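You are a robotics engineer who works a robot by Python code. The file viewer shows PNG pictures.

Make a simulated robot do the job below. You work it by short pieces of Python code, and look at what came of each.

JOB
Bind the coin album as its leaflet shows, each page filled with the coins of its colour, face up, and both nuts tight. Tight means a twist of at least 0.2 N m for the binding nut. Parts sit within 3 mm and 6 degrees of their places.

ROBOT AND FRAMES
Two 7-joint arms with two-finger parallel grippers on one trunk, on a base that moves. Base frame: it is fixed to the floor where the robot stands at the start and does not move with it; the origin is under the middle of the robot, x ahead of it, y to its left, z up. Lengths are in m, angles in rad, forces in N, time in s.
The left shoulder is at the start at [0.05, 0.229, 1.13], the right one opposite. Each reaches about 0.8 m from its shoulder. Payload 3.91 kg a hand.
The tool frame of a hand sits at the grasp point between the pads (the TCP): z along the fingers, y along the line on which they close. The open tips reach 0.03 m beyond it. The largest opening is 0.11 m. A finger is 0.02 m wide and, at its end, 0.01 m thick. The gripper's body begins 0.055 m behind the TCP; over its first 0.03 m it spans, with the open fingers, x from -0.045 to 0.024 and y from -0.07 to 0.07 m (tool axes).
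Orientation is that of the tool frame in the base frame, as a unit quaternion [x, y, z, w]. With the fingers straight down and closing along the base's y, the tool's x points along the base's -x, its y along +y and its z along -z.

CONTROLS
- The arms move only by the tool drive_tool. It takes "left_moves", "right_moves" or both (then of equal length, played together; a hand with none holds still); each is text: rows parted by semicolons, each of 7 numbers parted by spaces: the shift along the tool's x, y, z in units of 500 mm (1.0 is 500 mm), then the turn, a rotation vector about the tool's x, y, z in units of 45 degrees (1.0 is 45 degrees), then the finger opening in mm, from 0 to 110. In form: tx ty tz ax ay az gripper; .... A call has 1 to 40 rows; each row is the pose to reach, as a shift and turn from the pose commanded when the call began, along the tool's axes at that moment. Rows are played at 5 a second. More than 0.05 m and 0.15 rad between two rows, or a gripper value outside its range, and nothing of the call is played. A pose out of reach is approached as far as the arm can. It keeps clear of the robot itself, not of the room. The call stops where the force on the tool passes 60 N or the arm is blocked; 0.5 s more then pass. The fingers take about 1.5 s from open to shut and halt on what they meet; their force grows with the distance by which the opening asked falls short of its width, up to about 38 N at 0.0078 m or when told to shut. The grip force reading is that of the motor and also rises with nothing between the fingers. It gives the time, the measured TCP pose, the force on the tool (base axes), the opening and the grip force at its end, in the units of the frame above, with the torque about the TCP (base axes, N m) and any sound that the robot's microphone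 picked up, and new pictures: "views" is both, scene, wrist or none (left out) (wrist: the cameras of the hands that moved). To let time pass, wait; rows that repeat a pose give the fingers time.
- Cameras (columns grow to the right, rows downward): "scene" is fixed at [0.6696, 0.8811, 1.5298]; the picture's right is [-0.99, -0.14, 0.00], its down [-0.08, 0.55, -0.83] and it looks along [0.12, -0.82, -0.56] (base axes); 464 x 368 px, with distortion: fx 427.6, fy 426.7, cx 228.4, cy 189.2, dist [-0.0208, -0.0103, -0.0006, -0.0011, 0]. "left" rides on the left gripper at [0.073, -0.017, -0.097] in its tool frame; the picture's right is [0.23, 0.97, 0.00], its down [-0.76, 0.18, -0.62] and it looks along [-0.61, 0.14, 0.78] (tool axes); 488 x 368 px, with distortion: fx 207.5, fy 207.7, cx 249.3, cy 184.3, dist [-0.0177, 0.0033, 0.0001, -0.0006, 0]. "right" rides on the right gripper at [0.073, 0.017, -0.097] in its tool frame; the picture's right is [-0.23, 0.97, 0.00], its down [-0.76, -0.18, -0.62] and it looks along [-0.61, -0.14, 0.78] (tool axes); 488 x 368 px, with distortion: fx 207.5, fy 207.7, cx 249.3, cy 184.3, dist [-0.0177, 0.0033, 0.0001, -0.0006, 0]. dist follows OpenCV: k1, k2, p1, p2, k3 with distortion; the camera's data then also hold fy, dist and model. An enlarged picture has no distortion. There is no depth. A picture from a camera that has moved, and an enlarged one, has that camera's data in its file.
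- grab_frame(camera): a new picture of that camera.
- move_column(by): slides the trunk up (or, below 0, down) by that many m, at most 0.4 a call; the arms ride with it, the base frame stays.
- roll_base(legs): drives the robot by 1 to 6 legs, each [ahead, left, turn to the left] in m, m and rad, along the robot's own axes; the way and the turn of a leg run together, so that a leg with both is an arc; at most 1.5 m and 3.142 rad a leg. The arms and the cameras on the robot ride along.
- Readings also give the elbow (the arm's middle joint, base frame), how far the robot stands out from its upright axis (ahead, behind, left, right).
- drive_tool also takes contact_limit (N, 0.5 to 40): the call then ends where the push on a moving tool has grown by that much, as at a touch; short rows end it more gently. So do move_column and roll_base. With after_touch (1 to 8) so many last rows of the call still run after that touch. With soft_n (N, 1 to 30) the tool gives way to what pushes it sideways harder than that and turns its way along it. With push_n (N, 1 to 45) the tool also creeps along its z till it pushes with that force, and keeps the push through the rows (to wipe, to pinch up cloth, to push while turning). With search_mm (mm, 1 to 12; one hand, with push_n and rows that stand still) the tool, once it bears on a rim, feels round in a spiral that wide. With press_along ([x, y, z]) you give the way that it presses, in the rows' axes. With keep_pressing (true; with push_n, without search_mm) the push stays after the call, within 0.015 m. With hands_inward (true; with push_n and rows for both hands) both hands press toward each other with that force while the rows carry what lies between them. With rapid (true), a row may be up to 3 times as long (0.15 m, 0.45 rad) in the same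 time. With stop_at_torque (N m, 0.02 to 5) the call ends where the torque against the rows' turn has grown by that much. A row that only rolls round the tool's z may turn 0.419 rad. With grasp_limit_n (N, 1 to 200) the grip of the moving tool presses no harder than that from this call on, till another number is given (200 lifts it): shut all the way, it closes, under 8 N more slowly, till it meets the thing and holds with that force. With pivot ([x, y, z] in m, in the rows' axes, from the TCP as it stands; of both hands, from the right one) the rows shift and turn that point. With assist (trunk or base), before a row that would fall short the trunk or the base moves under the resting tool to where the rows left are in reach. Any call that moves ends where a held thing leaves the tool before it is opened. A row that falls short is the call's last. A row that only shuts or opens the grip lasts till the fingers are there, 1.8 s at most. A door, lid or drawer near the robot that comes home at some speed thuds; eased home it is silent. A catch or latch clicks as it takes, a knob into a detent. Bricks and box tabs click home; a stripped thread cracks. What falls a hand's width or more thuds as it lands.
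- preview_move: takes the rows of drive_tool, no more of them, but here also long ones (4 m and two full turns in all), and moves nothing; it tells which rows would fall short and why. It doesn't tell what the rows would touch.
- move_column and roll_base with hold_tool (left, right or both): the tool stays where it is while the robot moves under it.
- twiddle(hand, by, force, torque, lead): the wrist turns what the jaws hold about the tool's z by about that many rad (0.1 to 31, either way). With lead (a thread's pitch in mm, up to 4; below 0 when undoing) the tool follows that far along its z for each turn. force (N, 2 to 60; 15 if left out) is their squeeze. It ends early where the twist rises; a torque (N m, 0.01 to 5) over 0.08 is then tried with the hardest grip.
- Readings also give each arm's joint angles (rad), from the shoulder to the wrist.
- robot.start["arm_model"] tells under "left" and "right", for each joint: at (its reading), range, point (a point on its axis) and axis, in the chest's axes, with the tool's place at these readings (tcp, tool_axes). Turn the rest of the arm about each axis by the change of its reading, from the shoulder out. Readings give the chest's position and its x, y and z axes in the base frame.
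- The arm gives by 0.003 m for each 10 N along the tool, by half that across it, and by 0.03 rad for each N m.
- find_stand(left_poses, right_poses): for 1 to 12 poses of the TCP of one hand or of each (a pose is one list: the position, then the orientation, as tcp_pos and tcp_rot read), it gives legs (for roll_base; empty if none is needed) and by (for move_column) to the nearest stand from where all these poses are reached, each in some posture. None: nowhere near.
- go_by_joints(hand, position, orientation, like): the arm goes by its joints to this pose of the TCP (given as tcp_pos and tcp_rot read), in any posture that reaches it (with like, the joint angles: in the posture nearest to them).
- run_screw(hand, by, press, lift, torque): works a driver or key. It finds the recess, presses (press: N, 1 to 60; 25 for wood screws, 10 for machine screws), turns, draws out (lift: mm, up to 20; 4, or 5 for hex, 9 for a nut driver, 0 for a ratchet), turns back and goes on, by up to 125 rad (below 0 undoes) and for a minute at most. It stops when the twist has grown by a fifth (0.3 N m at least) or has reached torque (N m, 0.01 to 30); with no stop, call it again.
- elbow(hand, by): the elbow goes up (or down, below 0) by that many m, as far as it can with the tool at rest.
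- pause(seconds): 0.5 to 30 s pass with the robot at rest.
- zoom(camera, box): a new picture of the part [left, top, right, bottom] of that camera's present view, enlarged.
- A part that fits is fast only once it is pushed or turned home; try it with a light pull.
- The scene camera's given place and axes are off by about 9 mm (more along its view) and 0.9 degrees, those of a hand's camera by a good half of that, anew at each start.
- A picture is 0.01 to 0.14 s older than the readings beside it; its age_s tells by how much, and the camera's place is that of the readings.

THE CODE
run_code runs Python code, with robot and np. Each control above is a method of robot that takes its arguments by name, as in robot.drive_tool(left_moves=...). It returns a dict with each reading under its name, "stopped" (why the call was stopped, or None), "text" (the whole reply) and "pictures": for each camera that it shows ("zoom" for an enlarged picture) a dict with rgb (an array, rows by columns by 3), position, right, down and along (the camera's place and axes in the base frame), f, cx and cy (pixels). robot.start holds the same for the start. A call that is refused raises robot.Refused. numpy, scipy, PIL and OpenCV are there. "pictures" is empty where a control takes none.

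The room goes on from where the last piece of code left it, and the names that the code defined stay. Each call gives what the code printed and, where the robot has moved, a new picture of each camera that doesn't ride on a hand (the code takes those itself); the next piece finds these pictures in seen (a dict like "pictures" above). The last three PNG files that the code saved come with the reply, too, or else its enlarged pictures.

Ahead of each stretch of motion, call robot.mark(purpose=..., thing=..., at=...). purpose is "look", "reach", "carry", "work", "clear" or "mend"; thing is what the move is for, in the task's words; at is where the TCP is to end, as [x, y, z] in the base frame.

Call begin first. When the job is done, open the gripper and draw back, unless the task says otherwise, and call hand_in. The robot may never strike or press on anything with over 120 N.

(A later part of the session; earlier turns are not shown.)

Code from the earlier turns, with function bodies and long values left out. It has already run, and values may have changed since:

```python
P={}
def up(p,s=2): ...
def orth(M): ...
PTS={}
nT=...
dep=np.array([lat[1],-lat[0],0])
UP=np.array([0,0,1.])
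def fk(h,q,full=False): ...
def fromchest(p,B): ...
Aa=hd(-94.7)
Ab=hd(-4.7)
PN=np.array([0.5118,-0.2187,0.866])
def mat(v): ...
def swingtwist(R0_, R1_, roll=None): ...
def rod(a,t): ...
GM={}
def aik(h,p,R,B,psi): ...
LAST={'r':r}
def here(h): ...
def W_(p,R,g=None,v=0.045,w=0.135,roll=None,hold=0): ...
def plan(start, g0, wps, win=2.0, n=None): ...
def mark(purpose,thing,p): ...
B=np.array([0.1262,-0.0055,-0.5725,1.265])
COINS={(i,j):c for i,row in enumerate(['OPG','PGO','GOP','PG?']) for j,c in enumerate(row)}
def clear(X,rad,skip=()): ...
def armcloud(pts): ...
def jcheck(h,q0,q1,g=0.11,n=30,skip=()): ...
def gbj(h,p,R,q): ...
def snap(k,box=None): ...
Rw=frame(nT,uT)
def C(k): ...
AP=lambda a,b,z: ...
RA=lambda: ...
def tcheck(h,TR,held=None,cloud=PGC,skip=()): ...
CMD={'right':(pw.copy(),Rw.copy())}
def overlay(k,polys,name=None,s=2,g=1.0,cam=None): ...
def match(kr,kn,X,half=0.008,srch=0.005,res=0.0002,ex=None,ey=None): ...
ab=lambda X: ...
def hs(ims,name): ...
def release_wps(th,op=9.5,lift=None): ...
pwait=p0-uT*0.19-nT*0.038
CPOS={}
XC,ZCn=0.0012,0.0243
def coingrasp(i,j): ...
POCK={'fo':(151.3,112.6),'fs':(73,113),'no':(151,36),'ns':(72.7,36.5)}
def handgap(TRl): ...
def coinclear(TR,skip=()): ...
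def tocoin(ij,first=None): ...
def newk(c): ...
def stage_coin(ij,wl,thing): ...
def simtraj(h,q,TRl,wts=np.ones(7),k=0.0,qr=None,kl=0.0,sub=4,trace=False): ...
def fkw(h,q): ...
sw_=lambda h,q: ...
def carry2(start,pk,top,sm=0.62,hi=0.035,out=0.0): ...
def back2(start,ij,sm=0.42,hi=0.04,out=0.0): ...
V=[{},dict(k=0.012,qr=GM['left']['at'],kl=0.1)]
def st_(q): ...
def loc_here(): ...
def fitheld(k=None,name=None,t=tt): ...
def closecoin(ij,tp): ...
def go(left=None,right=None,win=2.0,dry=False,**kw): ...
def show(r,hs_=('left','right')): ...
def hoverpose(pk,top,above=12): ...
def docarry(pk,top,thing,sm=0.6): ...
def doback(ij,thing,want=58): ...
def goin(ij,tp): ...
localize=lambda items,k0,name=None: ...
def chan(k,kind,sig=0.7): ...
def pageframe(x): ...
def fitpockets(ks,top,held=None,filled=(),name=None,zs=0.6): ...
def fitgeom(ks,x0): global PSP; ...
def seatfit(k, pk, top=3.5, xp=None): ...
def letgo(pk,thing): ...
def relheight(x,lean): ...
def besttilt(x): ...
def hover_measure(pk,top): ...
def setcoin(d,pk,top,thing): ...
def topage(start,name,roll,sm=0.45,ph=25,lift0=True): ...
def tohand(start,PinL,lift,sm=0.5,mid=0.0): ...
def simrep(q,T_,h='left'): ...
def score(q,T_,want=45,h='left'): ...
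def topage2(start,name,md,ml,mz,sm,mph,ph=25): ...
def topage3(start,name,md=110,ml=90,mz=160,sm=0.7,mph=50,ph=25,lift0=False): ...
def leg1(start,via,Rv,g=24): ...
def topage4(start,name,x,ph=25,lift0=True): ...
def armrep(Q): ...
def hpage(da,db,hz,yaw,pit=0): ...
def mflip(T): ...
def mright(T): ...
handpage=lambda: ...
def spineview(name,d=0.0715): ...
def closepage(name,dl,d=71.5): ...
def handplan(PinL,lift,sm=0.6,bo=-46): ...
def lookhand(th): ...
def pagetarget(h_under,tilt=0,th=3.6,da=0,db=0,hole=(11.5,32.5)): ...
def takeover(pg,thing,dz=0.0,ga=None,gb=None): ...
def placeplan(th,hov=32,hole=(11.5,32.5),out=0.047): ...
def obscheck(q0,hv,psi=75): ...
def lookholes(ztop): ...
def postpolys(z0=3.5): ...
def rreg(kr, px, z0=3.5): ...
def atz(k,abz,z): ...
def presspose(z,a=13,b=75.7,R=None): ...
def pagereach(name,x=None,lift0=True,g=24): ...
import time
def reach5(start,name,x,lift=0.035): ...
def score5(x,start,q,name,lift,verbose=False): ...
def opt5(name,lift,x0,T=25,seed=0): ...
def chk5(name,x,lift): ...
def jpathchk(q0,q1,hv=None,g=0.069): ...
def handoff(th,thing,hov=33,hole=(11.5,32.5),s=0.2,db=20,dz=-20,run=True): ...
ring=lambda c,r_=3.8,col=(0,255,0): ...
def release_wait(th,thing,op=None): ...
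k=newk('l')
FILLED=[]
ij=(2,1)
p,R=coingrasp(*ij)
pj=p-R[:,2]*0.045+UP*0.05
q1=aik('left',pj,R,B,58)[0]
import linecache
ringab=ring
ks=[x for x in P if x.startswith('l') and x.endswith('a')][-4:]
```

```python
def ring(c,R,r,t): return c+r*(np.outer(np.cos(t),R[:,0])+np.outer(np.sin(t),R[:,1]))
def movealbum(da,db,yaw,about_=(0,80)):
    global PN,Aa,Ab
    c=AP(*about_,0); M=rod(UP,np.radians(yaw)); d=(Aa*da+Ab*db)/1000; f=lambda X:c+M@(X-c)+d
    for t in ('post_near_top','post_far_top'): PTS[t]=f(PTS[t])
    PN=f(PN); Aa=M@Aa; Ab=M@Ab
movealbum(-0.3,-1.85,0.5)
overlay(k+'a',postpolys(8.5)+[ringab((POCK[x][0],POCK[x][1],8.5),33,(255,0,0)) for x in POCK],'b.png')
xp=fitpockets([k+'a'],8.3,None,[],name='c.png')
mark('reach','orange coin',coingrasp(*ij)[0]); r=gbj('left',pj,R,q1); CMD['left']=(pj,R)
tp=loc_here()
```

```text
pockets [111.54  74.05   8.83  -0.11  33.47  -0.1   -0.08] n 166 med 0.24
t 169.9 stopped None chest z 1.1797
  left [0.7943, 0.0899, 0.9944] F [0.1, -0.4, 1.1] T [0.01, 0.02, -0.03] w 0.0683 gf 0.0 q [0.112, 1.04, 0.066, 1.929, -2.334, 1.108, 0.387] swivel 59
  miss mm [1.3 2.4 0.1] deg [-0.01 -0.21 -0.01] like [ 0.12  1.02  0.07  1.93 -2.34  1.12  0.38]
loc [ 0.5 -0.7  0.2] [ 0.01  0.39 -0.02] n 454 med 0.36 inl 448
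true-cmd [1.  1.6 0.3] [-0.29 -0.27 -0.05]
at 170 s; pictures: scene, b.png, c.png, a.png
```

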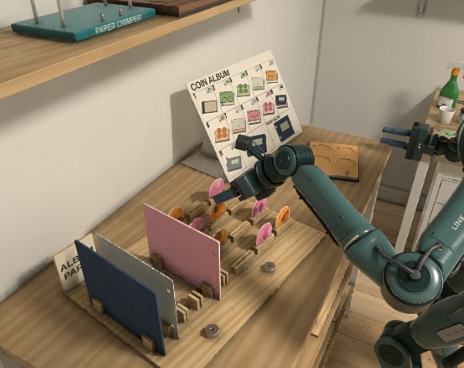

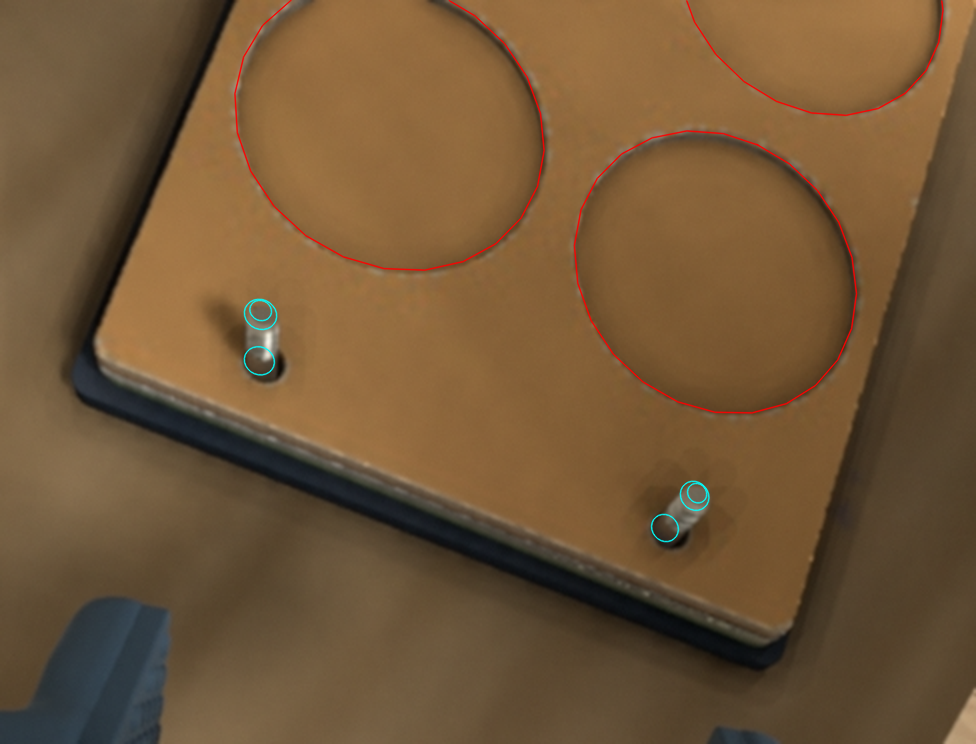

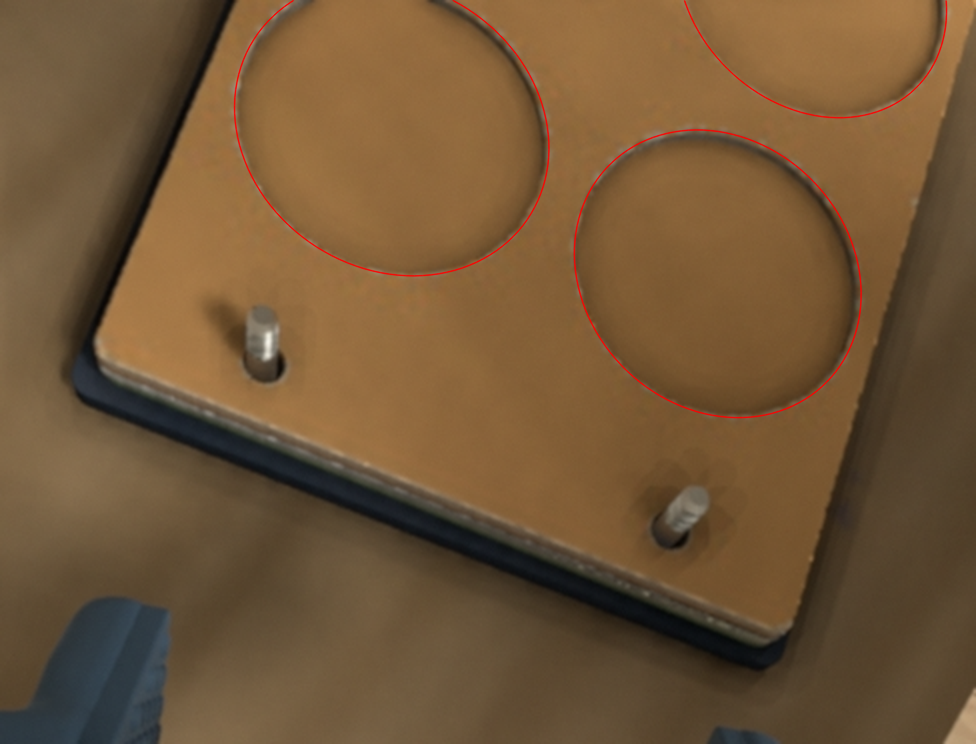

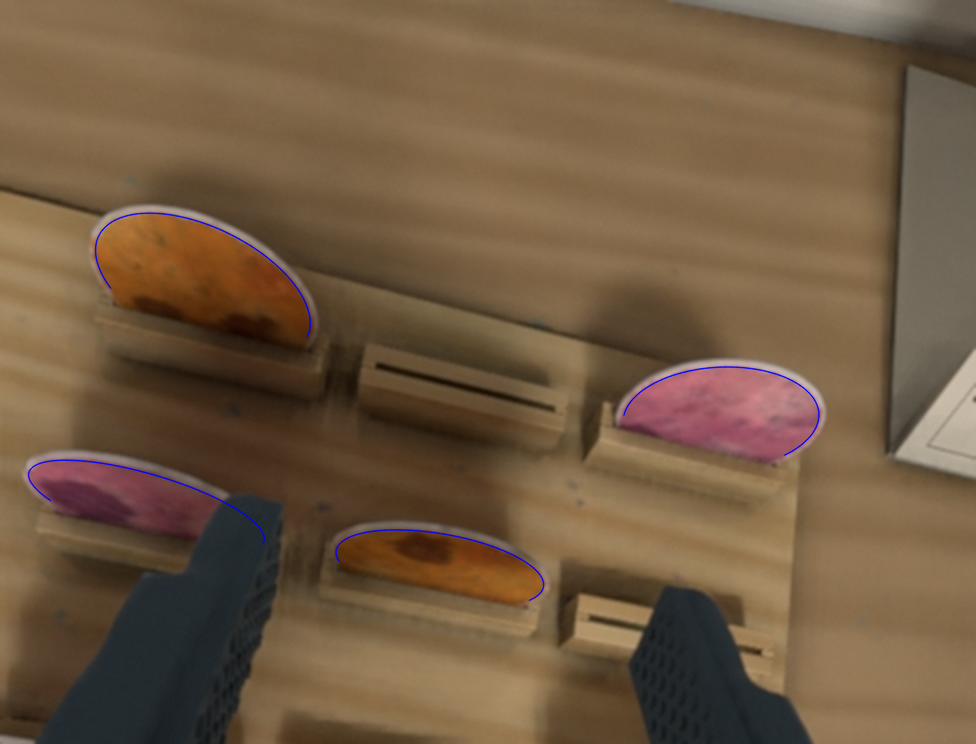

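```python
p,R=coingrasp(*ij); pre=p-R[:,2]*0.02+UP*0.018
T_=plan(CMD['left'],69,[W_(p-R[:,2]*0.012+UP*0.003,R,v=0.014),W_(p,R,v=0.008)],1.5); print(coinclear(T_)); print(CPOS[(2,1)],CPOS[(2,2)])
```

```text
(np.float64(0.003), (2, 1), 'box', 0, 'row', 8.0)
[230.932  129.5349  32.4004  -0.6106  30.0085] [231.1043 209.5414  32.8481  -2.2109  29.8697]
at 170 s; pictures: none, as the robot has not moved
```

```python
print(coinclear(T_,skip=(ij,)))
goin(ij,tp)
```

```text
(np.float64(0.004), (2, 2), 'box', 1, 'row', 8.0)
t 171.9 stopped None chest z 1.1797
  left [0.822, 0.0741, 0.9149] F [-0.5, 0.5, 1.3] T [0.01, -0.01, -0.02] w 0.0683 gf 0.2 q [0.178, 0.899, -0.091, 1.723, -2.454, 0.942, 0.309] swivel 56
  left rows 9, miss mm [-1.2 -0.1 -1. ] deg [-0.06 -0.21 -0.11]
loc [-0.3 -1.4 -0.8] [ 0.   -0.   -0.09] n 305 med 0.59 inl 220
true-cmd [0.2 0.1 0. ] [ 0.03 -0.21 -0.02]
t 173.1 stopped None chest z 1.1797
  left [0.822, 0.0739, 0.9149] F [-0.2, 0.0, -0.4] T [0.02, 0.05, -0.01] w 0.0622 gf 10.2 q [0.183, 0.901, -0.098, 1.723, -2.459, 0.951, 0.309] swivel 56
held [ 1.94  0.11 21.42  1.33 -0.   30.36] {'n': 70, 'med': 0.53, 'inl': 51}
at 173 s; pictures: scene, a.png
```

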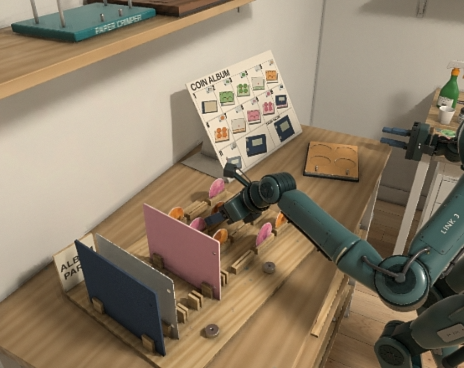

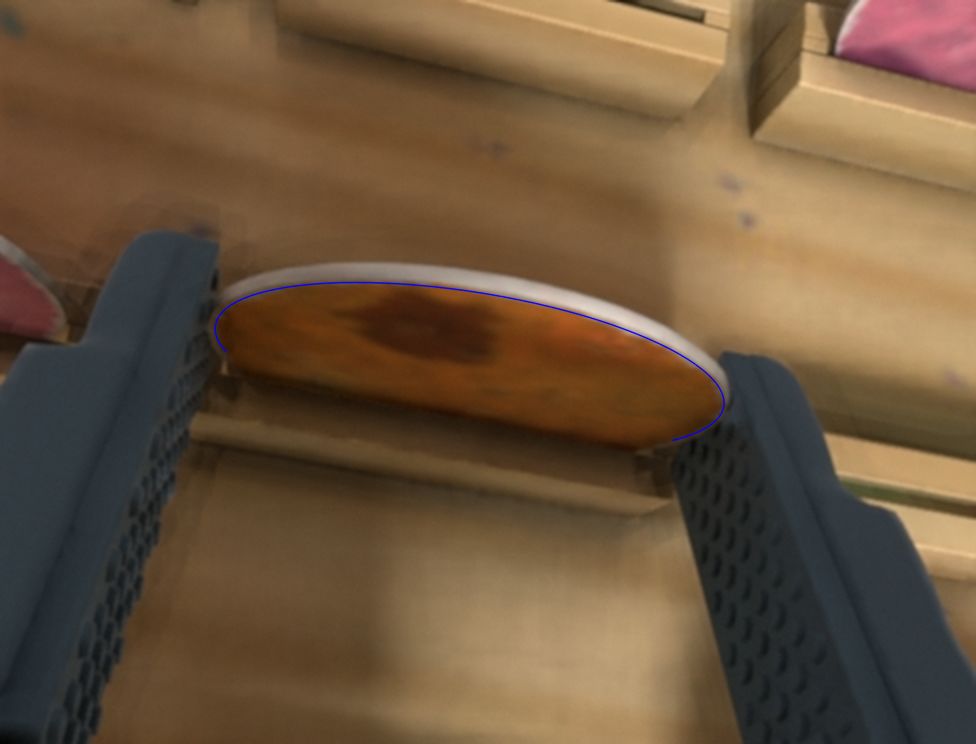

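```python
TOP=8.3
d=docarry('fo',TOP,'orange coin')
```

```text
28 rows; every row is in reach
['69', '74'] (np.float64(0.0073), (2, 2), 'box', 1, 'row', 0.5) 77 0.019
t 179.1 stopped None chest z 1.1829
  left [0.5754, -0.3625, 0.9162] F [-0.5, 0.3, 0.8] T [-0.01, -0.03, -0.03] w 0.0623 gf 10.1 q [1.244, -0.049, -1.353, 1.077, -2.311, 1.464, -1.96] swivel 69
  left rows 28, miss mm [ 0.3  0.3 -2.3] deg [0.01 0.39 0.22]
held [ 1.25  0.19 22.25  2.17  0.11 30.32] {'n': 120, 'med': 0.36, 'inl': 106}
pockets [109.72  75.68   8.91  -0.07  33.34  -0.02  -0.01] n 266 med 0.48
delta [-2.47 -0.34 -9.13] hgt 11.6 tilt 21.8 low edge -1.0
at 179 s; pictures: scene, a.png
```

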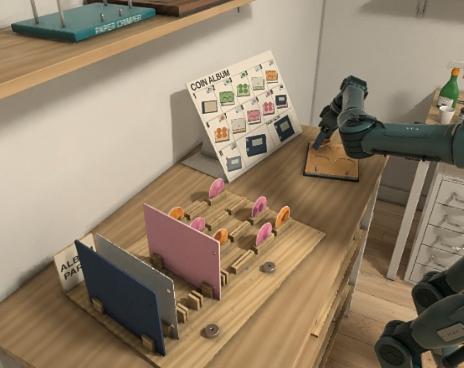

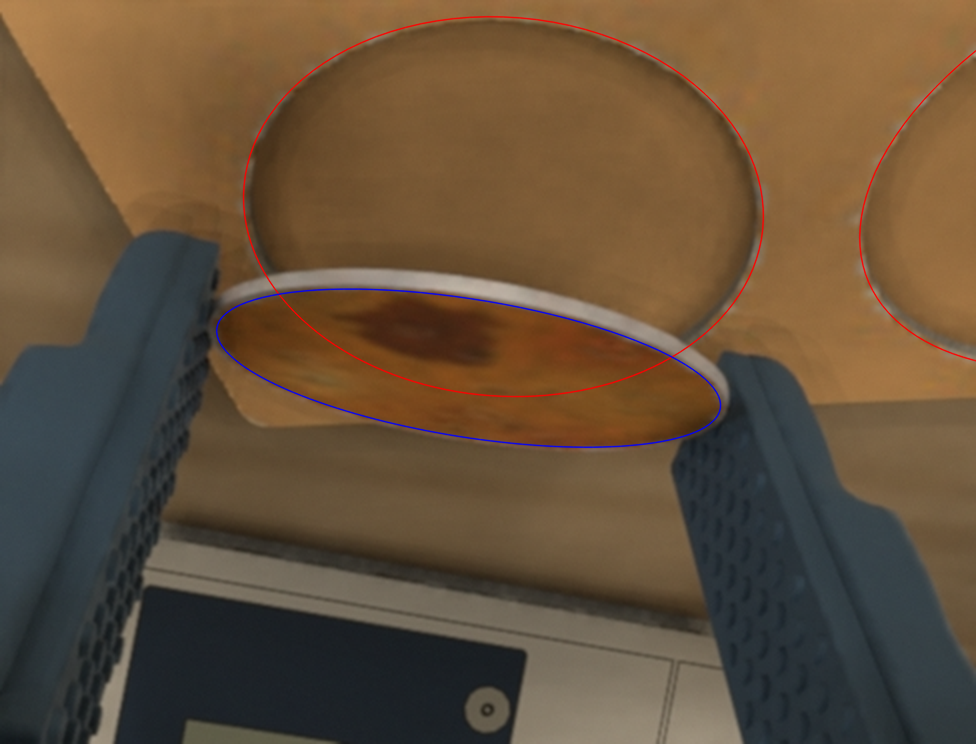

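```python
d2=setcoin(d,'fo',TOP,'orange coin')
```

```text
t 180.1 stopped None chest z 1.1829
  left [0.5746, -0.3589, 0.9072] F [0.3, 0.2, -0.7] T [0.02, 0.01, 0.03] w 0.0623 gf 10.6 q [1.23, -0.037, -1.363, 1.089, -2.32, 1.452, -1.951] swivel 69
  left rows 3, miss mm [-0.4 -0.4 -2. ] deg [-0.1   0.3   0.27]
held [ 1.29  0.18 22.17  2.11  0.1  30.33] {'n': 120, 'med': 0.39, 'inl': 105}
pockets [111.6   75.47   8.86   0.07  33.26  -0.14   0.19] n 264 med 0.40
delta [ 0.99  0.54 -0.52] hgt 11.7 tilt 21.6 low edge -0.8
t 180.8 stopped None chest z 1.1829
  left [0.5742, -0.3591, 0.9068] F [0.6, -0.5, 0.2] T [-0.01, -0.05, -0.02] w 0.0704 gf 0.0 q [1.232, -0.04, -1.368, 1.084, -2.32, 1.454, -1.958] swivel 69
at 181 s; pictures: scene, a.png, b.png
```

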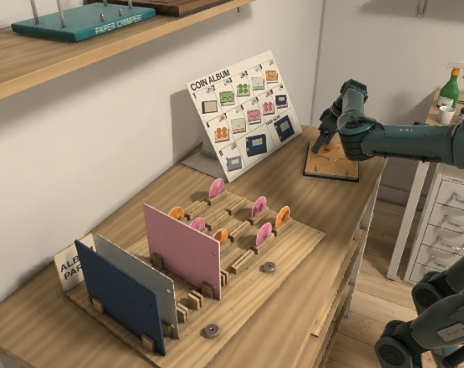

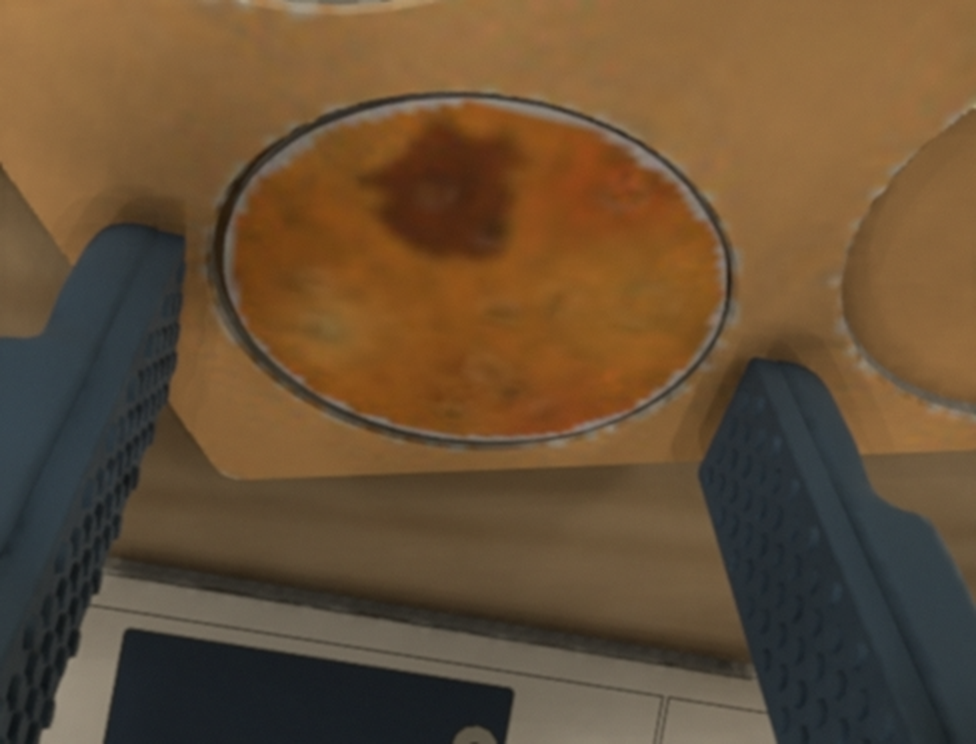

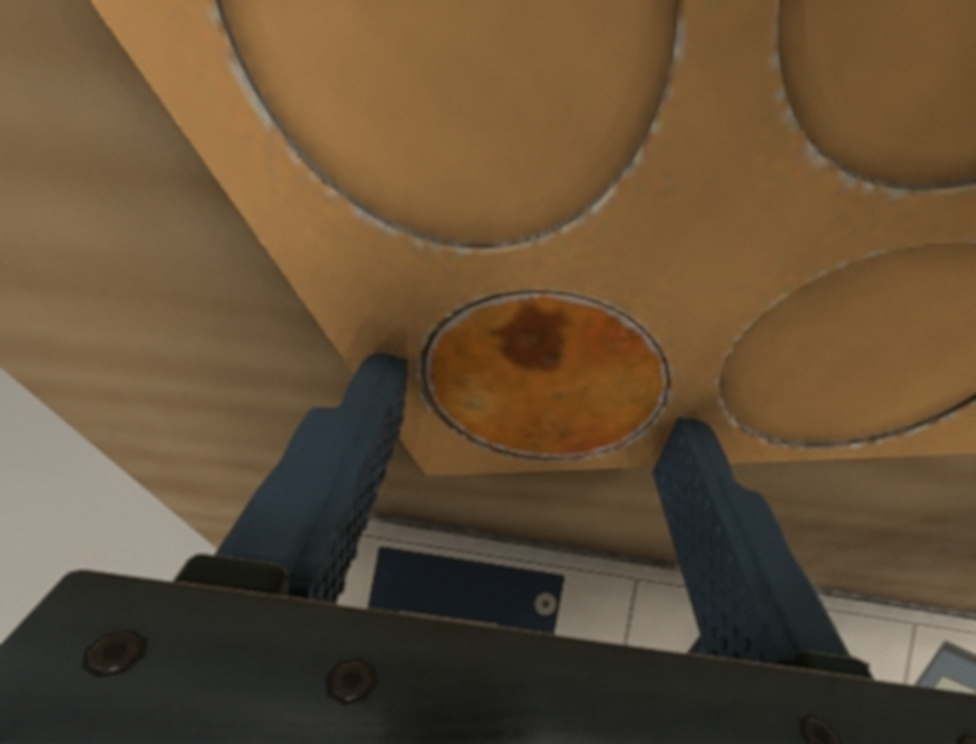

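```python
ij=(1,2); tp=doback(ij,'orange coin')
```

```text
0.25 ['112F', '109F'] marg 0.31 q2 1.83 28
0.45 ['114F', '110F'] marg 0.29 q2 1.89 27
0.65 ['56', '112F'] marg 0.26 q2 1.86 27
0.8 ['48', '114F'] marg 0.13 q2 1.90 30
28 rows; every row is in reach
left hand (0.026, 'table', 0) wrist (0.066, 'pink', 27)
(np.float64(0.0168), (1, 2), 'box', 0, 'row', 27.0) 78
Traceback (most recent call last):
  File "code145", line 1, in <module>
    ij=(1,2); tp=doback(ij,'orange coin')
                 ~~~~~~^^^^^^^^^^^^^^^^^^
  File "code79", line 11, in doback
    assert cl[0]>0.008 and hg>15 and best[2]<1.45 and best[3]>0.02
           ^^^^^^^^^^^^^^^^^^^^^^^^^^^^^^^^^^^^^^^^^^^^^^^^^^^^^^^
AssertionError
at 181 s; pictures: scene
```

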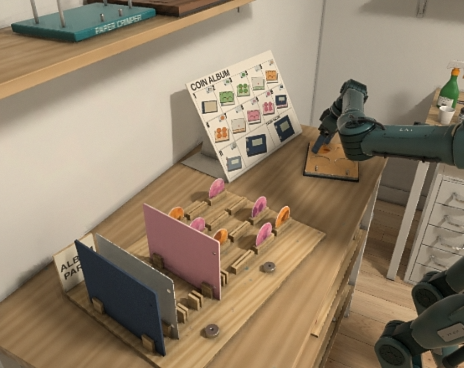

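```python
def back3(start,ij,x):
    p0,R0_=start; p,R=coingrasp(*ij); pre=p-R[:,2]*0.02+UP*0.018; f,sw,tw=swingtwist(R0_,R,-1)
    e=pre+UP*0.06-dep*0.012; b=p0+UP*0.06; ws=[W_(p0+UP*0.02,R0_,70.5,v=0.02),W_(b,f(0.04),w=0.145)]
    for s,xx in ((0.33,x[:5]),(0.66,x[5:])):
        m=b+(e-b)*s+nT*xx[0]*0.1+UP*xx[1]*0.1
        ws.append(W_(m,mat(np.array(xx[2:5])*0.5)@f(s),w=0.145))
    return ws+[W_(e,f(0.97),w=0.145),W_(pre,R,v=0.03)]
def scoreb(x,start,q,ij,want,verbose=False,vs=(1,)):
    wl=back3(start,ij,x); T_=plan(start,70,wl); rg=GM['left']['rg']; sc=0
    for v in vs:
        Q=simtraj('left',q,T_,sub=1,trace=True,**V[v])
        mg=np.minimum(Q-rg[:,0],rg[:,1]-Q).min(); q6=np.abs(Q[:,5]).min(); sw=sw_('left',Q[-1]); q2=Q[:,1].max()
        cl=min(clear(np.array([p+R[:,2]*0.03,p,p-R[:,2]*0.06]),0.05)[0] for p,R,g in T_[4:-6:2]); cw=min(clear(np.array([p-R[:,2]*s for s in(0.09,0.14,0.19)]),0.07)[0] for p,R,g in T_[3:-5:2])
        jl=np.abs(np.diff(Q,axis=0)).sum()
        sc+=len(T_)+0.25*max(0,abs(sw-want)-5)+100*max(0,0.17-mg)+30*max(0,0.4-q6)+40*max(0,q2-1.2)+500*max(0,0.02-cl)+500*max(0,0.02-cw)+0.4*jl
        if verbose: print('rows',len(T_),'sw %.0f mg %.2f q6 %.2f q2 %.2f cl %.3f cw %.3f jl %.1f'%(sw,mg,q6,q2,cl,cw,jl),Q[-1].round(2))
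    return sc
XB=[np.array([0,0.3,0,0,0,0,0.3,0,0,0.])]
def optb(ij,want=55,T=30,seed=0):
    rs=np.random.RandomState(seed); q=LAST['r']['left_joint angles']; st=CMD['left']; sb,b=min(((scoreb(x,st,q,ij,want),x) for x in XB),key=lambda t:t[0]); t0=time.time(); n=0
    while time.time()-t0<T:
        s=rs.choice([0.1,0.3,0.6]); x=b+rs.randn(10)*s*(rs.rand(10)<0.5); sc=scoreb(x,st,q,ij,want); n+=1
        if sc<sb: b,sb=x,sc
    print(n,round(sb,1),b.round(2)); scoreb(b,st,q,ij,want,True,(0,1)); XB.append(b)
    wl=back3(st,ij,b); TR=go(left=wl,dry=True); cl=coinclear(TR['left']); hg=handgap(TR['left']); tcheck('left',TR['left'],skip=tuple(COINS)); print(cl,hg)
    qs=simrep(q,TR['left']); Q=simtraj('left',q,TR['left'],sub=2,trace=True); print('arm',min((clear(armcloud(fromchest(fk('left',q_,True)[2],B)),0.06) for q_ in Q),key=lambda t:t[0]))
    return wl,cl[0]>0.008 and hg>15 and max(q_[1] for q_ in qs)<1.35
wl,ok=optb(ij); print(ok,[w['p'].round(3).tolist() for w in wl])
```

```text
317 67.5 [ 0.42 -0.29  0.33 -0.4  -0.03  0.08  0.53  0.71 -0.56 -0.61]
rows 27 sw 111 mg 0.25 q6 0.33 q2 1.82 cl 0.023 cw 0.079 jl 10.6 [ 0.6   1.7  -1.06  1.86 -2.23  0.33  0.79]
rows 27 sw 109 mg 0.29 q6 0.36 q2 1.78 cl 0.023 cw 0.079 jl 10.0 [ 0.87  1.69 -1.29  1.86 -2.2   0.36  0.73]
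27 rows; every row is in reach
left hand (0.026, 'table', 0) wrist (0.066, 'pink', 26)
(np.float64(0.0168), (1, 2), 'box', 0, 'row', 26.0) 78
    swivel 111 marg 0.25(j5) q2max 1.81 q6min 0.34 [ 0.62  1.7  -1.07  1.86 -2.23  0.34  0.79]
    swivel 108 marg 0.29(j5) q2max 1.78 q6min 0.37 [ 0.88  1.69 -1.3   1.86 -2.2   0.37  0.73]
arm (0.081, 'pink')
False [[0.577, -0.359, 0.929], [0.577, -0.359, 0.969], [0.683, -0.191, 0.953], [0.718, 0.001, 1.047], [0.779, 0.19, 1.006], [0.79, 0.184, 0.946]]
at 181 s; pictures: scene
```

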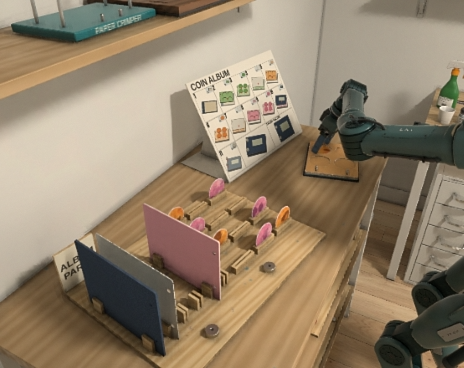

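```python
def simback(ij):
    q=LAST['r']['left_joint angles']
    for sm in (0.25,0.45,0.65,0.8):
        wl=back2(CMD['left'],ij,sm,0.03); T_=plan(CMD['left'],70,wl); Q=[simtraj('left',q,T_,sub=2,trace=True,**v) for v in V]
        rg=GM['left']['rg']; mg=min(np.minimum(x-rg[:,0],rg[:,1]-x).min() for x in Q); q2=max(x[:,1].max() for x in Q)
        print(ij,sm,[st_(x[-1]) for x in Q],'marg %.2f q2 %.2f'%(mg,q2),len(T_))
def simgbj(ij,lift=0.04,psis=(50,58)):
    q=LAST['r']['left_joint angles']; p0,R0_=CMD['left']; q0=simtraj('left',q,plan(CMD['left'],70,[W_(p0+UP*lift,R0_)]),sub=2)
    p,R=coingrasp(*ij); pj=p-R[:,2]*0.045+UP*0.05
    for psi in psis:
        q1=aik('left',pj,R,B,psi)[0]; print(ij,psi,q1.round(2)); jcheck('left',q0,q1,g=0.07)
        print('   z',[round(fromchest(fk('left',q0+(q1-q0)*s)[0],B)[0][2],3) for s in np.linspace(0,1,9)])
for x in ((3,2),(0,0)): simback(x)
for x in ((1,2),(3,2),(0,0)): simgbj(x)
```

```text
(3, 2) 0.25 ['61', '72'] marg 0.37 q2 1.20 28
(3, 2) 0.45 ['54', '66'] marg 0.36 q2 1.15 27
(3, 2) 0.65 ['47', '63'] marg 0.28 q2 1.12 27
(3, 2) 0.8 ['43', '63'] marg 0.14 q2 1.11 30
(0, 0) 0.25 ['69', '105F'] marg 0.01 q2 1.75 27
(0, 0) 0.45 ['54', '105F'] marg 0.00 q2 1.77 27
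(0, 0) 0.65 ['47', '106F'] marg 0.00 q2 1.80 27
(0, 0) 0.8 ['47', '107F'] marg 0.00 q2 1.82 29
(1, 2) 50 [-0.24  0.89  0.61  1.96 -2.16  1.18  0.03]
left hand (0.0, 'table', np.float64(0.27)) arm (0.005, (0, 0), np.float64(0.67)) dev 0.112 len 0.65
   z [np.float64(0.949), np.float64(0.921), np.float64(0.902), np.float64(0.885), np.float64(0.872), np.float64(0.871), np.float64(0.889), np.float64(0.932), np.float64(0.995)]
(1, 2) 58 [-0.35  0.98  0.62  1.96 -2.11  1.08  0.1 ]
left hand (0.0, 'table', np.float64(0.2)) arm (-0.015, (0, 0), np.float64(0.63)) dev 0.131 len 0.68
   z [np.float64(0.949), np.float64(0.914), np.float64(0.888), np.float64(0.865), np.float64(0.85), np.float64(0.851), np.float64(0.875), np.float64(0.926), np.float64(0.995)]
(3, 2) 50 [ 0.45  0.96 -0.05  1.47 -2.21  1.06  0.01]
left hand (0.0, (3, 0), np.float64(0.7)) arm (0.053, (1, 0), np.float64(0.67)) dev 0.088 len 0.62
   z [np.float64(0.949), np.float64(0.933), np.float64(0.919), np.float64(0.909), np.float64(0.904), np.float64(0.906), np.float64(0.92), np.float64(0.949), np.float64(0.995)]
(3, 2) 58 [ 0.47  1.05 -0.17  1.47 -2.14  0.99  0.08]
left hand (0.0, 'table', np.float64(0.37)) arm (0.046, (1, 0), np.float64(0.67)) dev 0.094 len 0.62
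   z [np.float64(0.949), np.float64(0.929), np.float64(0.912), np.float64(0.9), np.float64(0.894), np.float64(0.898), np.float64(0.914), np.float64(0.946), np.float64(0.995)]
(0, 0) 50 [-0.32  0.78  0.39  2.51 -2.53  1.38  0.5 ]
left hand (0.002, 'table', np.float64(0.4)) arm (0.045, 'table', np.float64(0.43)) dev 0.074 len 0.51
   z [np.float64(0.949), np.float64(0.925), np.float64(0.913), np.float64(0.906), np.float64(0.902), np.float64(0.905), np.float64(0.921), np.float64(0.952), np.float64(0.995)]
(0, 0) 58 [-0.39  0.9   0.4   2.51 -2.52  1.3   0.61]
left hand (0.0, 'table', np.float64(0.27)) arm (0.047, 'table', np.float64(0.43)) dev 0.093 len 0.52
   z [np.float64(0.949), np.float64(0.919), np.float64(0.901), np.float64(0.89), np.float64(0.884), np.float64(0.89), np.float64(0.911), np.float64(0.948), np.float64(0.995)]
at 181 s; pictures: none, as the robot has not moved
```

```python
ij=(3,2); tp=doback(ij,'orange coin',want=52)
```

```text
0.25 ['61', '72'] marg 0.37 q2 1.20 28
0.45 ['54', '66'] marg 0.36 q2 1.15 27
0.65 ['47', '63'] marg 0.28 q2 1.12 27
0.8 ['43', '63'] marg 0.14 q2 1.11 30
27 rows; every row is in reach
left hand (0.026, 'table', 0) wrist (0.057, 'pink', 26)
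(np.float64(0.0167), (3, 2), 'box', 1, 'row', 26.0) 78
t 186.6 stopped None chest z 1.1809
  left [0.9061, 0.1191, 0.9455] F [-0.7, -0.1, 0.4] T [0.01, 0.01, -0.02] w 0.0704 gf 0.1 q [0.487, 0.976, -0.236, 1.346, -2.18, 0.89, 0.023] swivel 57
  left rows 27, miss mm [-1.5  1.2  1. ] deg [ 0.41  0.08 -0.07]
[0.5168, 0.3186, 1.0331]
loc [-3.1 -2.1  3.7] [-0.    1.2  -0.01] n 216 med 0.28 inl 213
true-cmd [ 0.6  0.8 -2.4] [-0.85  0.06 -0.26]
at 187 s; pictures: scene, a.png
```

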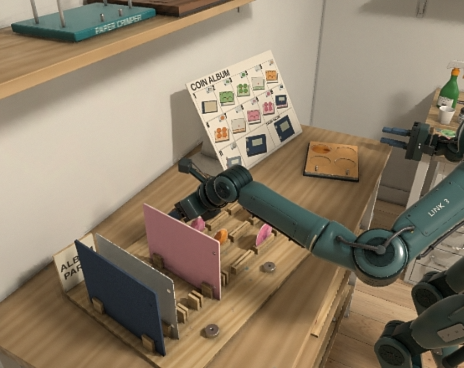

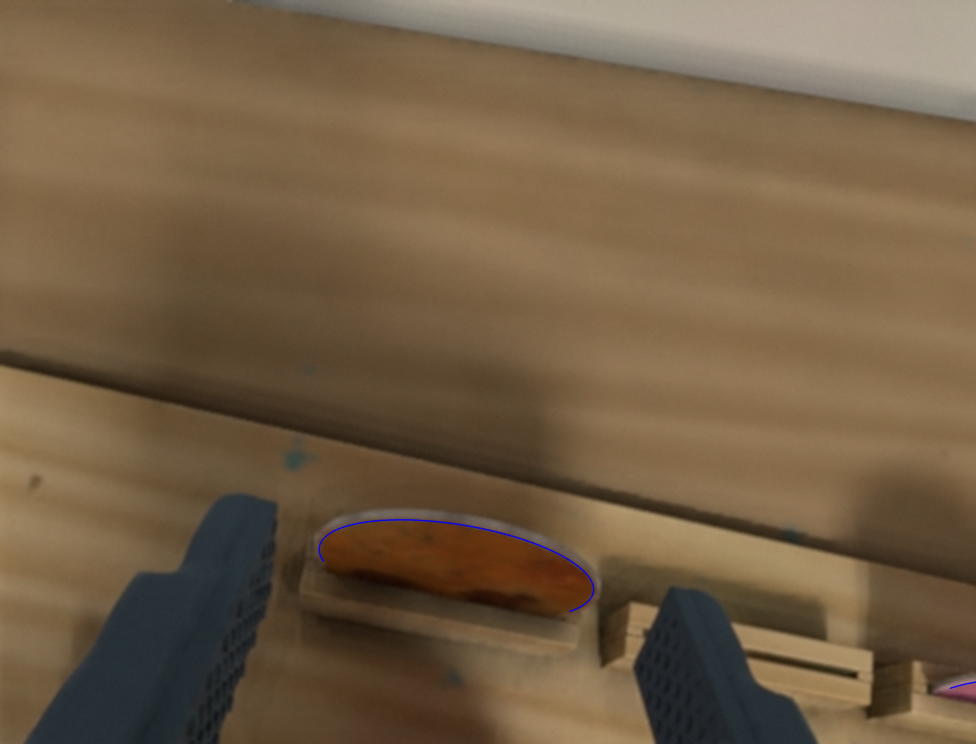

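```python
goin(ij,tp)
```

```text
t 187.9 stopped None chest z 1.1806
  left [0.9219, 0.1137, 0.9179] F [1.0, -0.1, -0.4] T [0.01, 0.02, 0.01] w 0.0704 gf 0.1 q [0.518, 0.899, -0.253, 1.234, -2.208, 0.831, -0.049] swivel 54
  left rows 5, miss mm [-0.8  1.7  1.1] deg [ 0.49 -0.27  0.16]
loc [ 0.8 -1.5  2.4] [-0.    0.01  0.14] n 182 med 0.36 inl 167
true-cmd [ 0.5  0.3 -0.9] [ 0.58 -0.02  0.02]
t 188.8 stopped None chest z 1.1806
  left [0.9205, 0.112, 0.9187] F [-0.7, 0.3, 0.0] T [0.0, 0.01, -0.01] w 0.0626 gf 10.6 q [0.52, 0.902, -0.255, 1.244, -2.217, 0.84, -0.04] swivel 54
held [-0.51  0.12 25.02  0.64 -0.25 30.2 ] {'n': 70, 'med': 0.49, 'inl': 57}
at 189 s; pictures: scene, a.png
```

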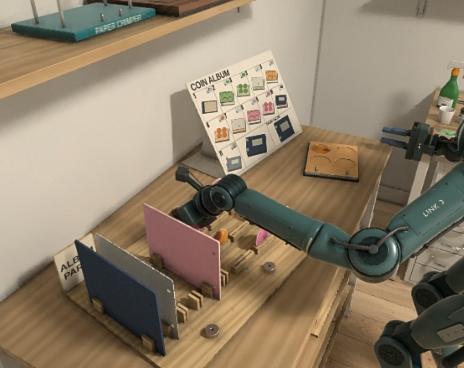

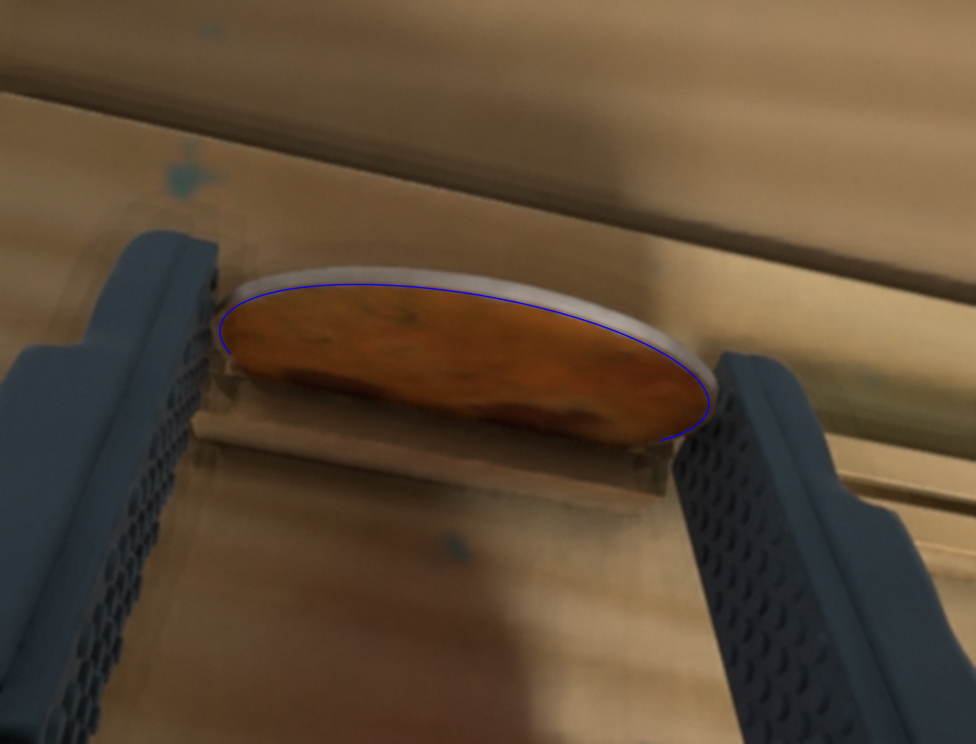

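```python
print(XC,ZCn)
d=docarry('fs',TOP,'orange coin')
```

```text
0.0012 0.0243
28 rows; every row is in reach
['70', '74'] (np.float64(0.0095), (2, 2), 'box', 4, 'row', 0.0) 126 0.052
t 194.8 stopped None chest z 1.1809
  left [0.5754, -0.2811, 0.9131] F [-0.6, 0.6, -0.1] T [-0.01, -0.01, 0.02] w 0.0622 gf 11.4 q [1.185, 0.232, -1.379, 1.532, -2.375, 1.555, -1.822] swivel 71
  left rows 28, miss mm [-2.2  0.4 -6.3] deg [ 0.67 -0.22  0.16]
held [-0.63  0.13 25.13  0.81 -0.08 30.2 ] {'n': 120, 'med': 0.31, 'inl': 110}
pockets [110.16  74.51   8.54  -0.19  33.35   0.     0.03] n 176 med 0.34
delta [-1.53  1.11 -5.42] hgt 10.1 tilt 17.0 low edge -0.0
at 195 s; pictures: scene, a.png
```

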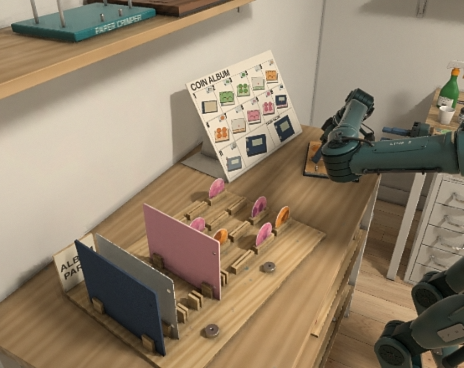

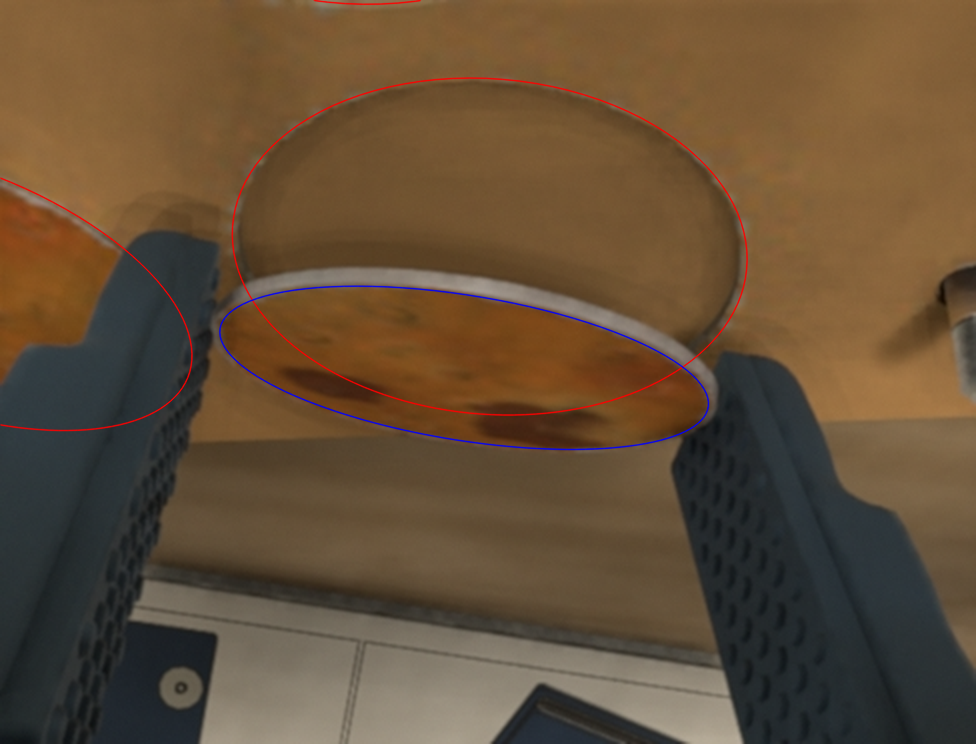

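```python
d2=setcoin(d,'fs',TOP,'orange coin')
print((here('left')[0]-CMD['left'][0]).round(4))
```

```text
t 195.6 stopped None chest z 1.1809
  left [0.5788, -0.2813, 0.9076] F [0.1, 0.4, 0.3] T [0.01, -0.01, -0.03] w 0.0622 gf 11.2 q [1.18, 0.236, -1.384, 1.524, -2.381, 1.541, -1.824] swivel 71
  left rows 3, miss mm [-1.1 -0.4 -4.5] deg [ 0.64 -0.26  0.26]
held [-0.65  0.1  25.18  0.82 -0.11 30.2 ] {'n': 120, 'med': 0.3, 'inl': 107}
pockets [110.26  74.6    9.41  -0.2   33.3   -0.02   0.02] n 161 med 0.30
delta [-0.67 -1.09 -0.97] hgt 10.1 tilt 17.0 low edge -0.0
NOT RELEASED
[-0.0011 -0.0004 -0.0045]
at 196 s; pictures: scene, a.png
```

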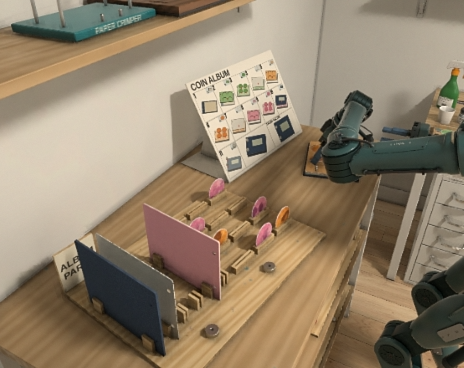

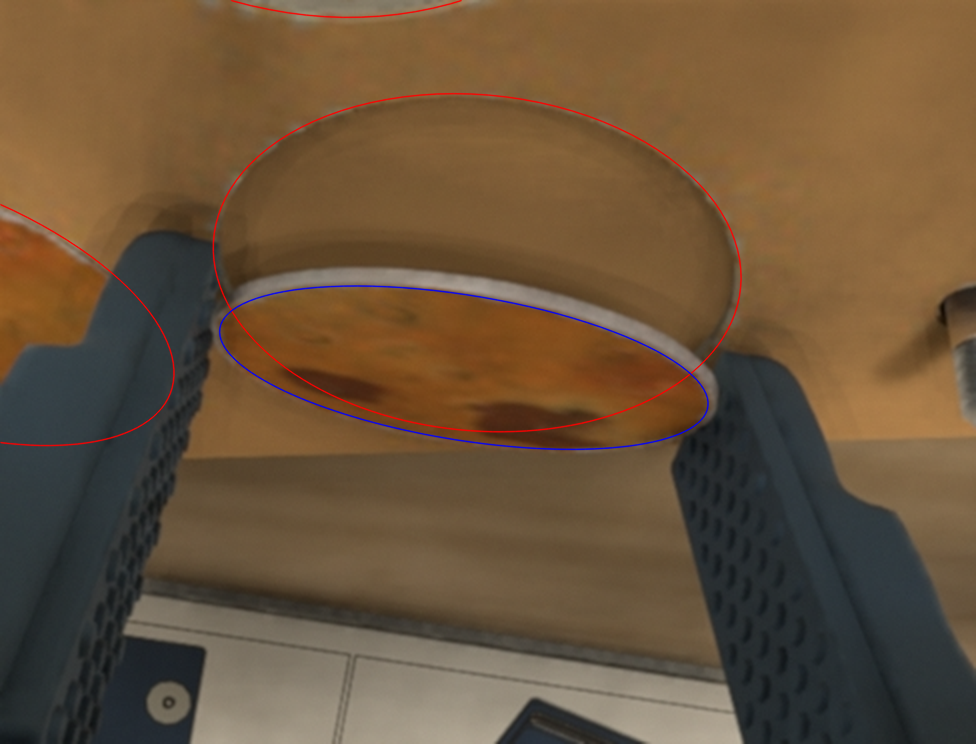

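```python
def nudge(d2,pk,top,thing,lim=0.0012):
    p0,R0_=CMD['left']; r=go(left=[W_(p0+d2,R0_,v=0.005)],win=0)
    d3=hover_measure(pk,top)
    if np.linalg.norm(d3[:2])>lim or d3[2]<-0.0025: print('NOT RELEASED'); return d3
    letgo(pk,thing)
d3=nudge(d2,'fs',TOP,'orange coin')
```

```text
t 196.2 stopped None chest z 1.1809
  left [0.576, -0.2794, 0.9077] F [0.2, 0.2, -0.7] T [-0.01, 0.0, 0.02] w 0.0622 gf 11.4 q [1.176, 0.237, -1.386, 1.532, -2.382, 1.543, -1.819] swivel 71
  left rows 1, miss mm [-1.9 -0.9 -5.1] deg [ 0.65 -0.25  0.26]
held [-0.61  0.07 25.18  0.85  0.02 30.2 ] {'n': 120, 'med': 0.26, 'inl': 108}
pockets [110.8   74.85   9.02  -0.18  33.28  -0.02   0.03] n 173 med 0.31
delta [-0.06  1.02  0.18] hgt 10.1 tilt 17.0 low edge -0.1
t 197.0 stopped None chest z 1.1809
  left [0.576, -0.2795, 0.9079] F [0.5, 0.2, -0.4] T [0.0, -0.02, 0.0] w 0.0706 gf 0.1 q [1.178, 0.237, -1.386, 1.532, -2.381, 1.543, -1.819] swivel 71
at 197 s; pictures: scene, a.png, b.png
```

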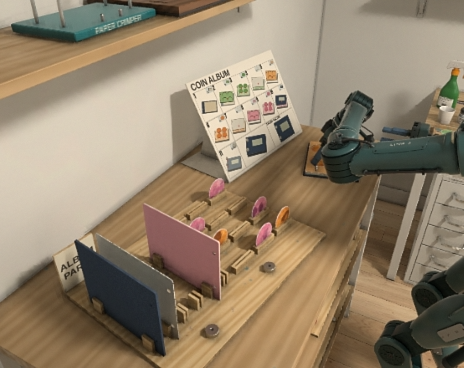

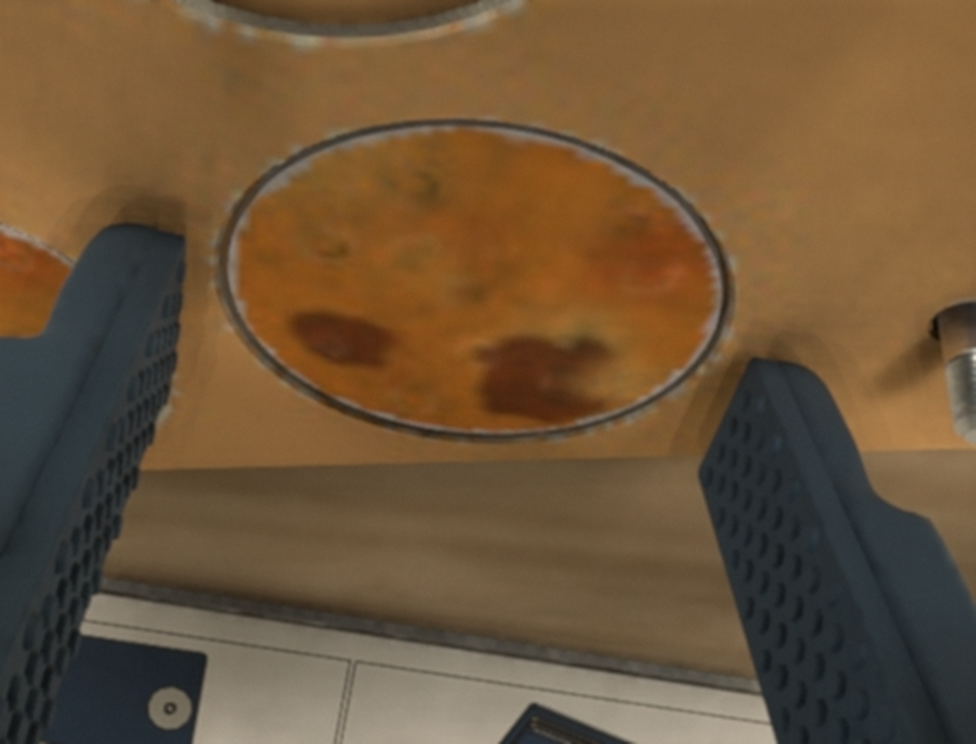

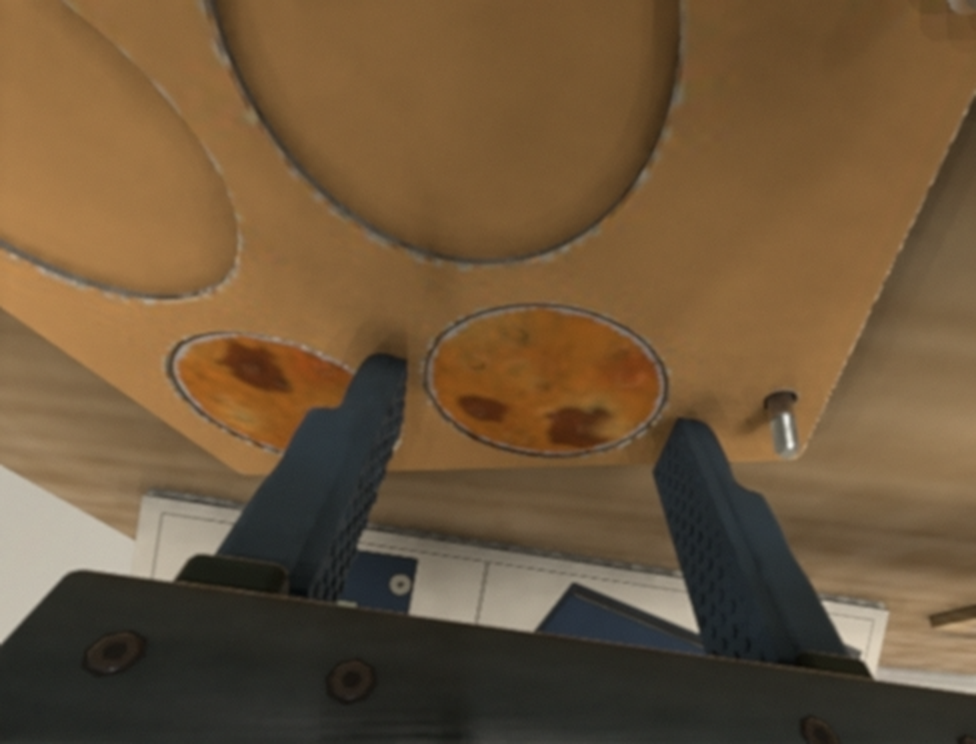

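```python
def resync(h='left',w=0.8):
    p,R=here(h); p0,R0_=CMD[h]; CMD[h]=(p0+(p-p0)*w,orth(R0_*(1-w*0.7)+R*w*0.7))
resync()
for x in ((1,2),(0,0)): simback(x)
```

```text
(1, 2) 0.25 ['111F', '108F'] marg 0.31 q2 1.81 27
(1, 2) 0.45 ['113F', '110F'] marg 0.29 q2 1.86 27
(1, 2) 0.65 ['61', '112F'] marg 0.27 q2 1.84 27
(1, 2) 0.8 ['51', '114F'] marg 0.20 q2 1.90 29
(0, 0) 0.25 ['106F', '104F'] marg 0.00 q2 1.81 27
(0, 0) 0.45 ['59', '105F'] marg 0.01 q2 1.76 27
(0, 0) 0.65 ['48', '106F'] marg 0.00 q2 1.80 27
(0, 0) 0.8 ['44', '107F'] marg 0.00 q2 1.83 28
at 197 s; pictures: none, as the robot has not moved
```

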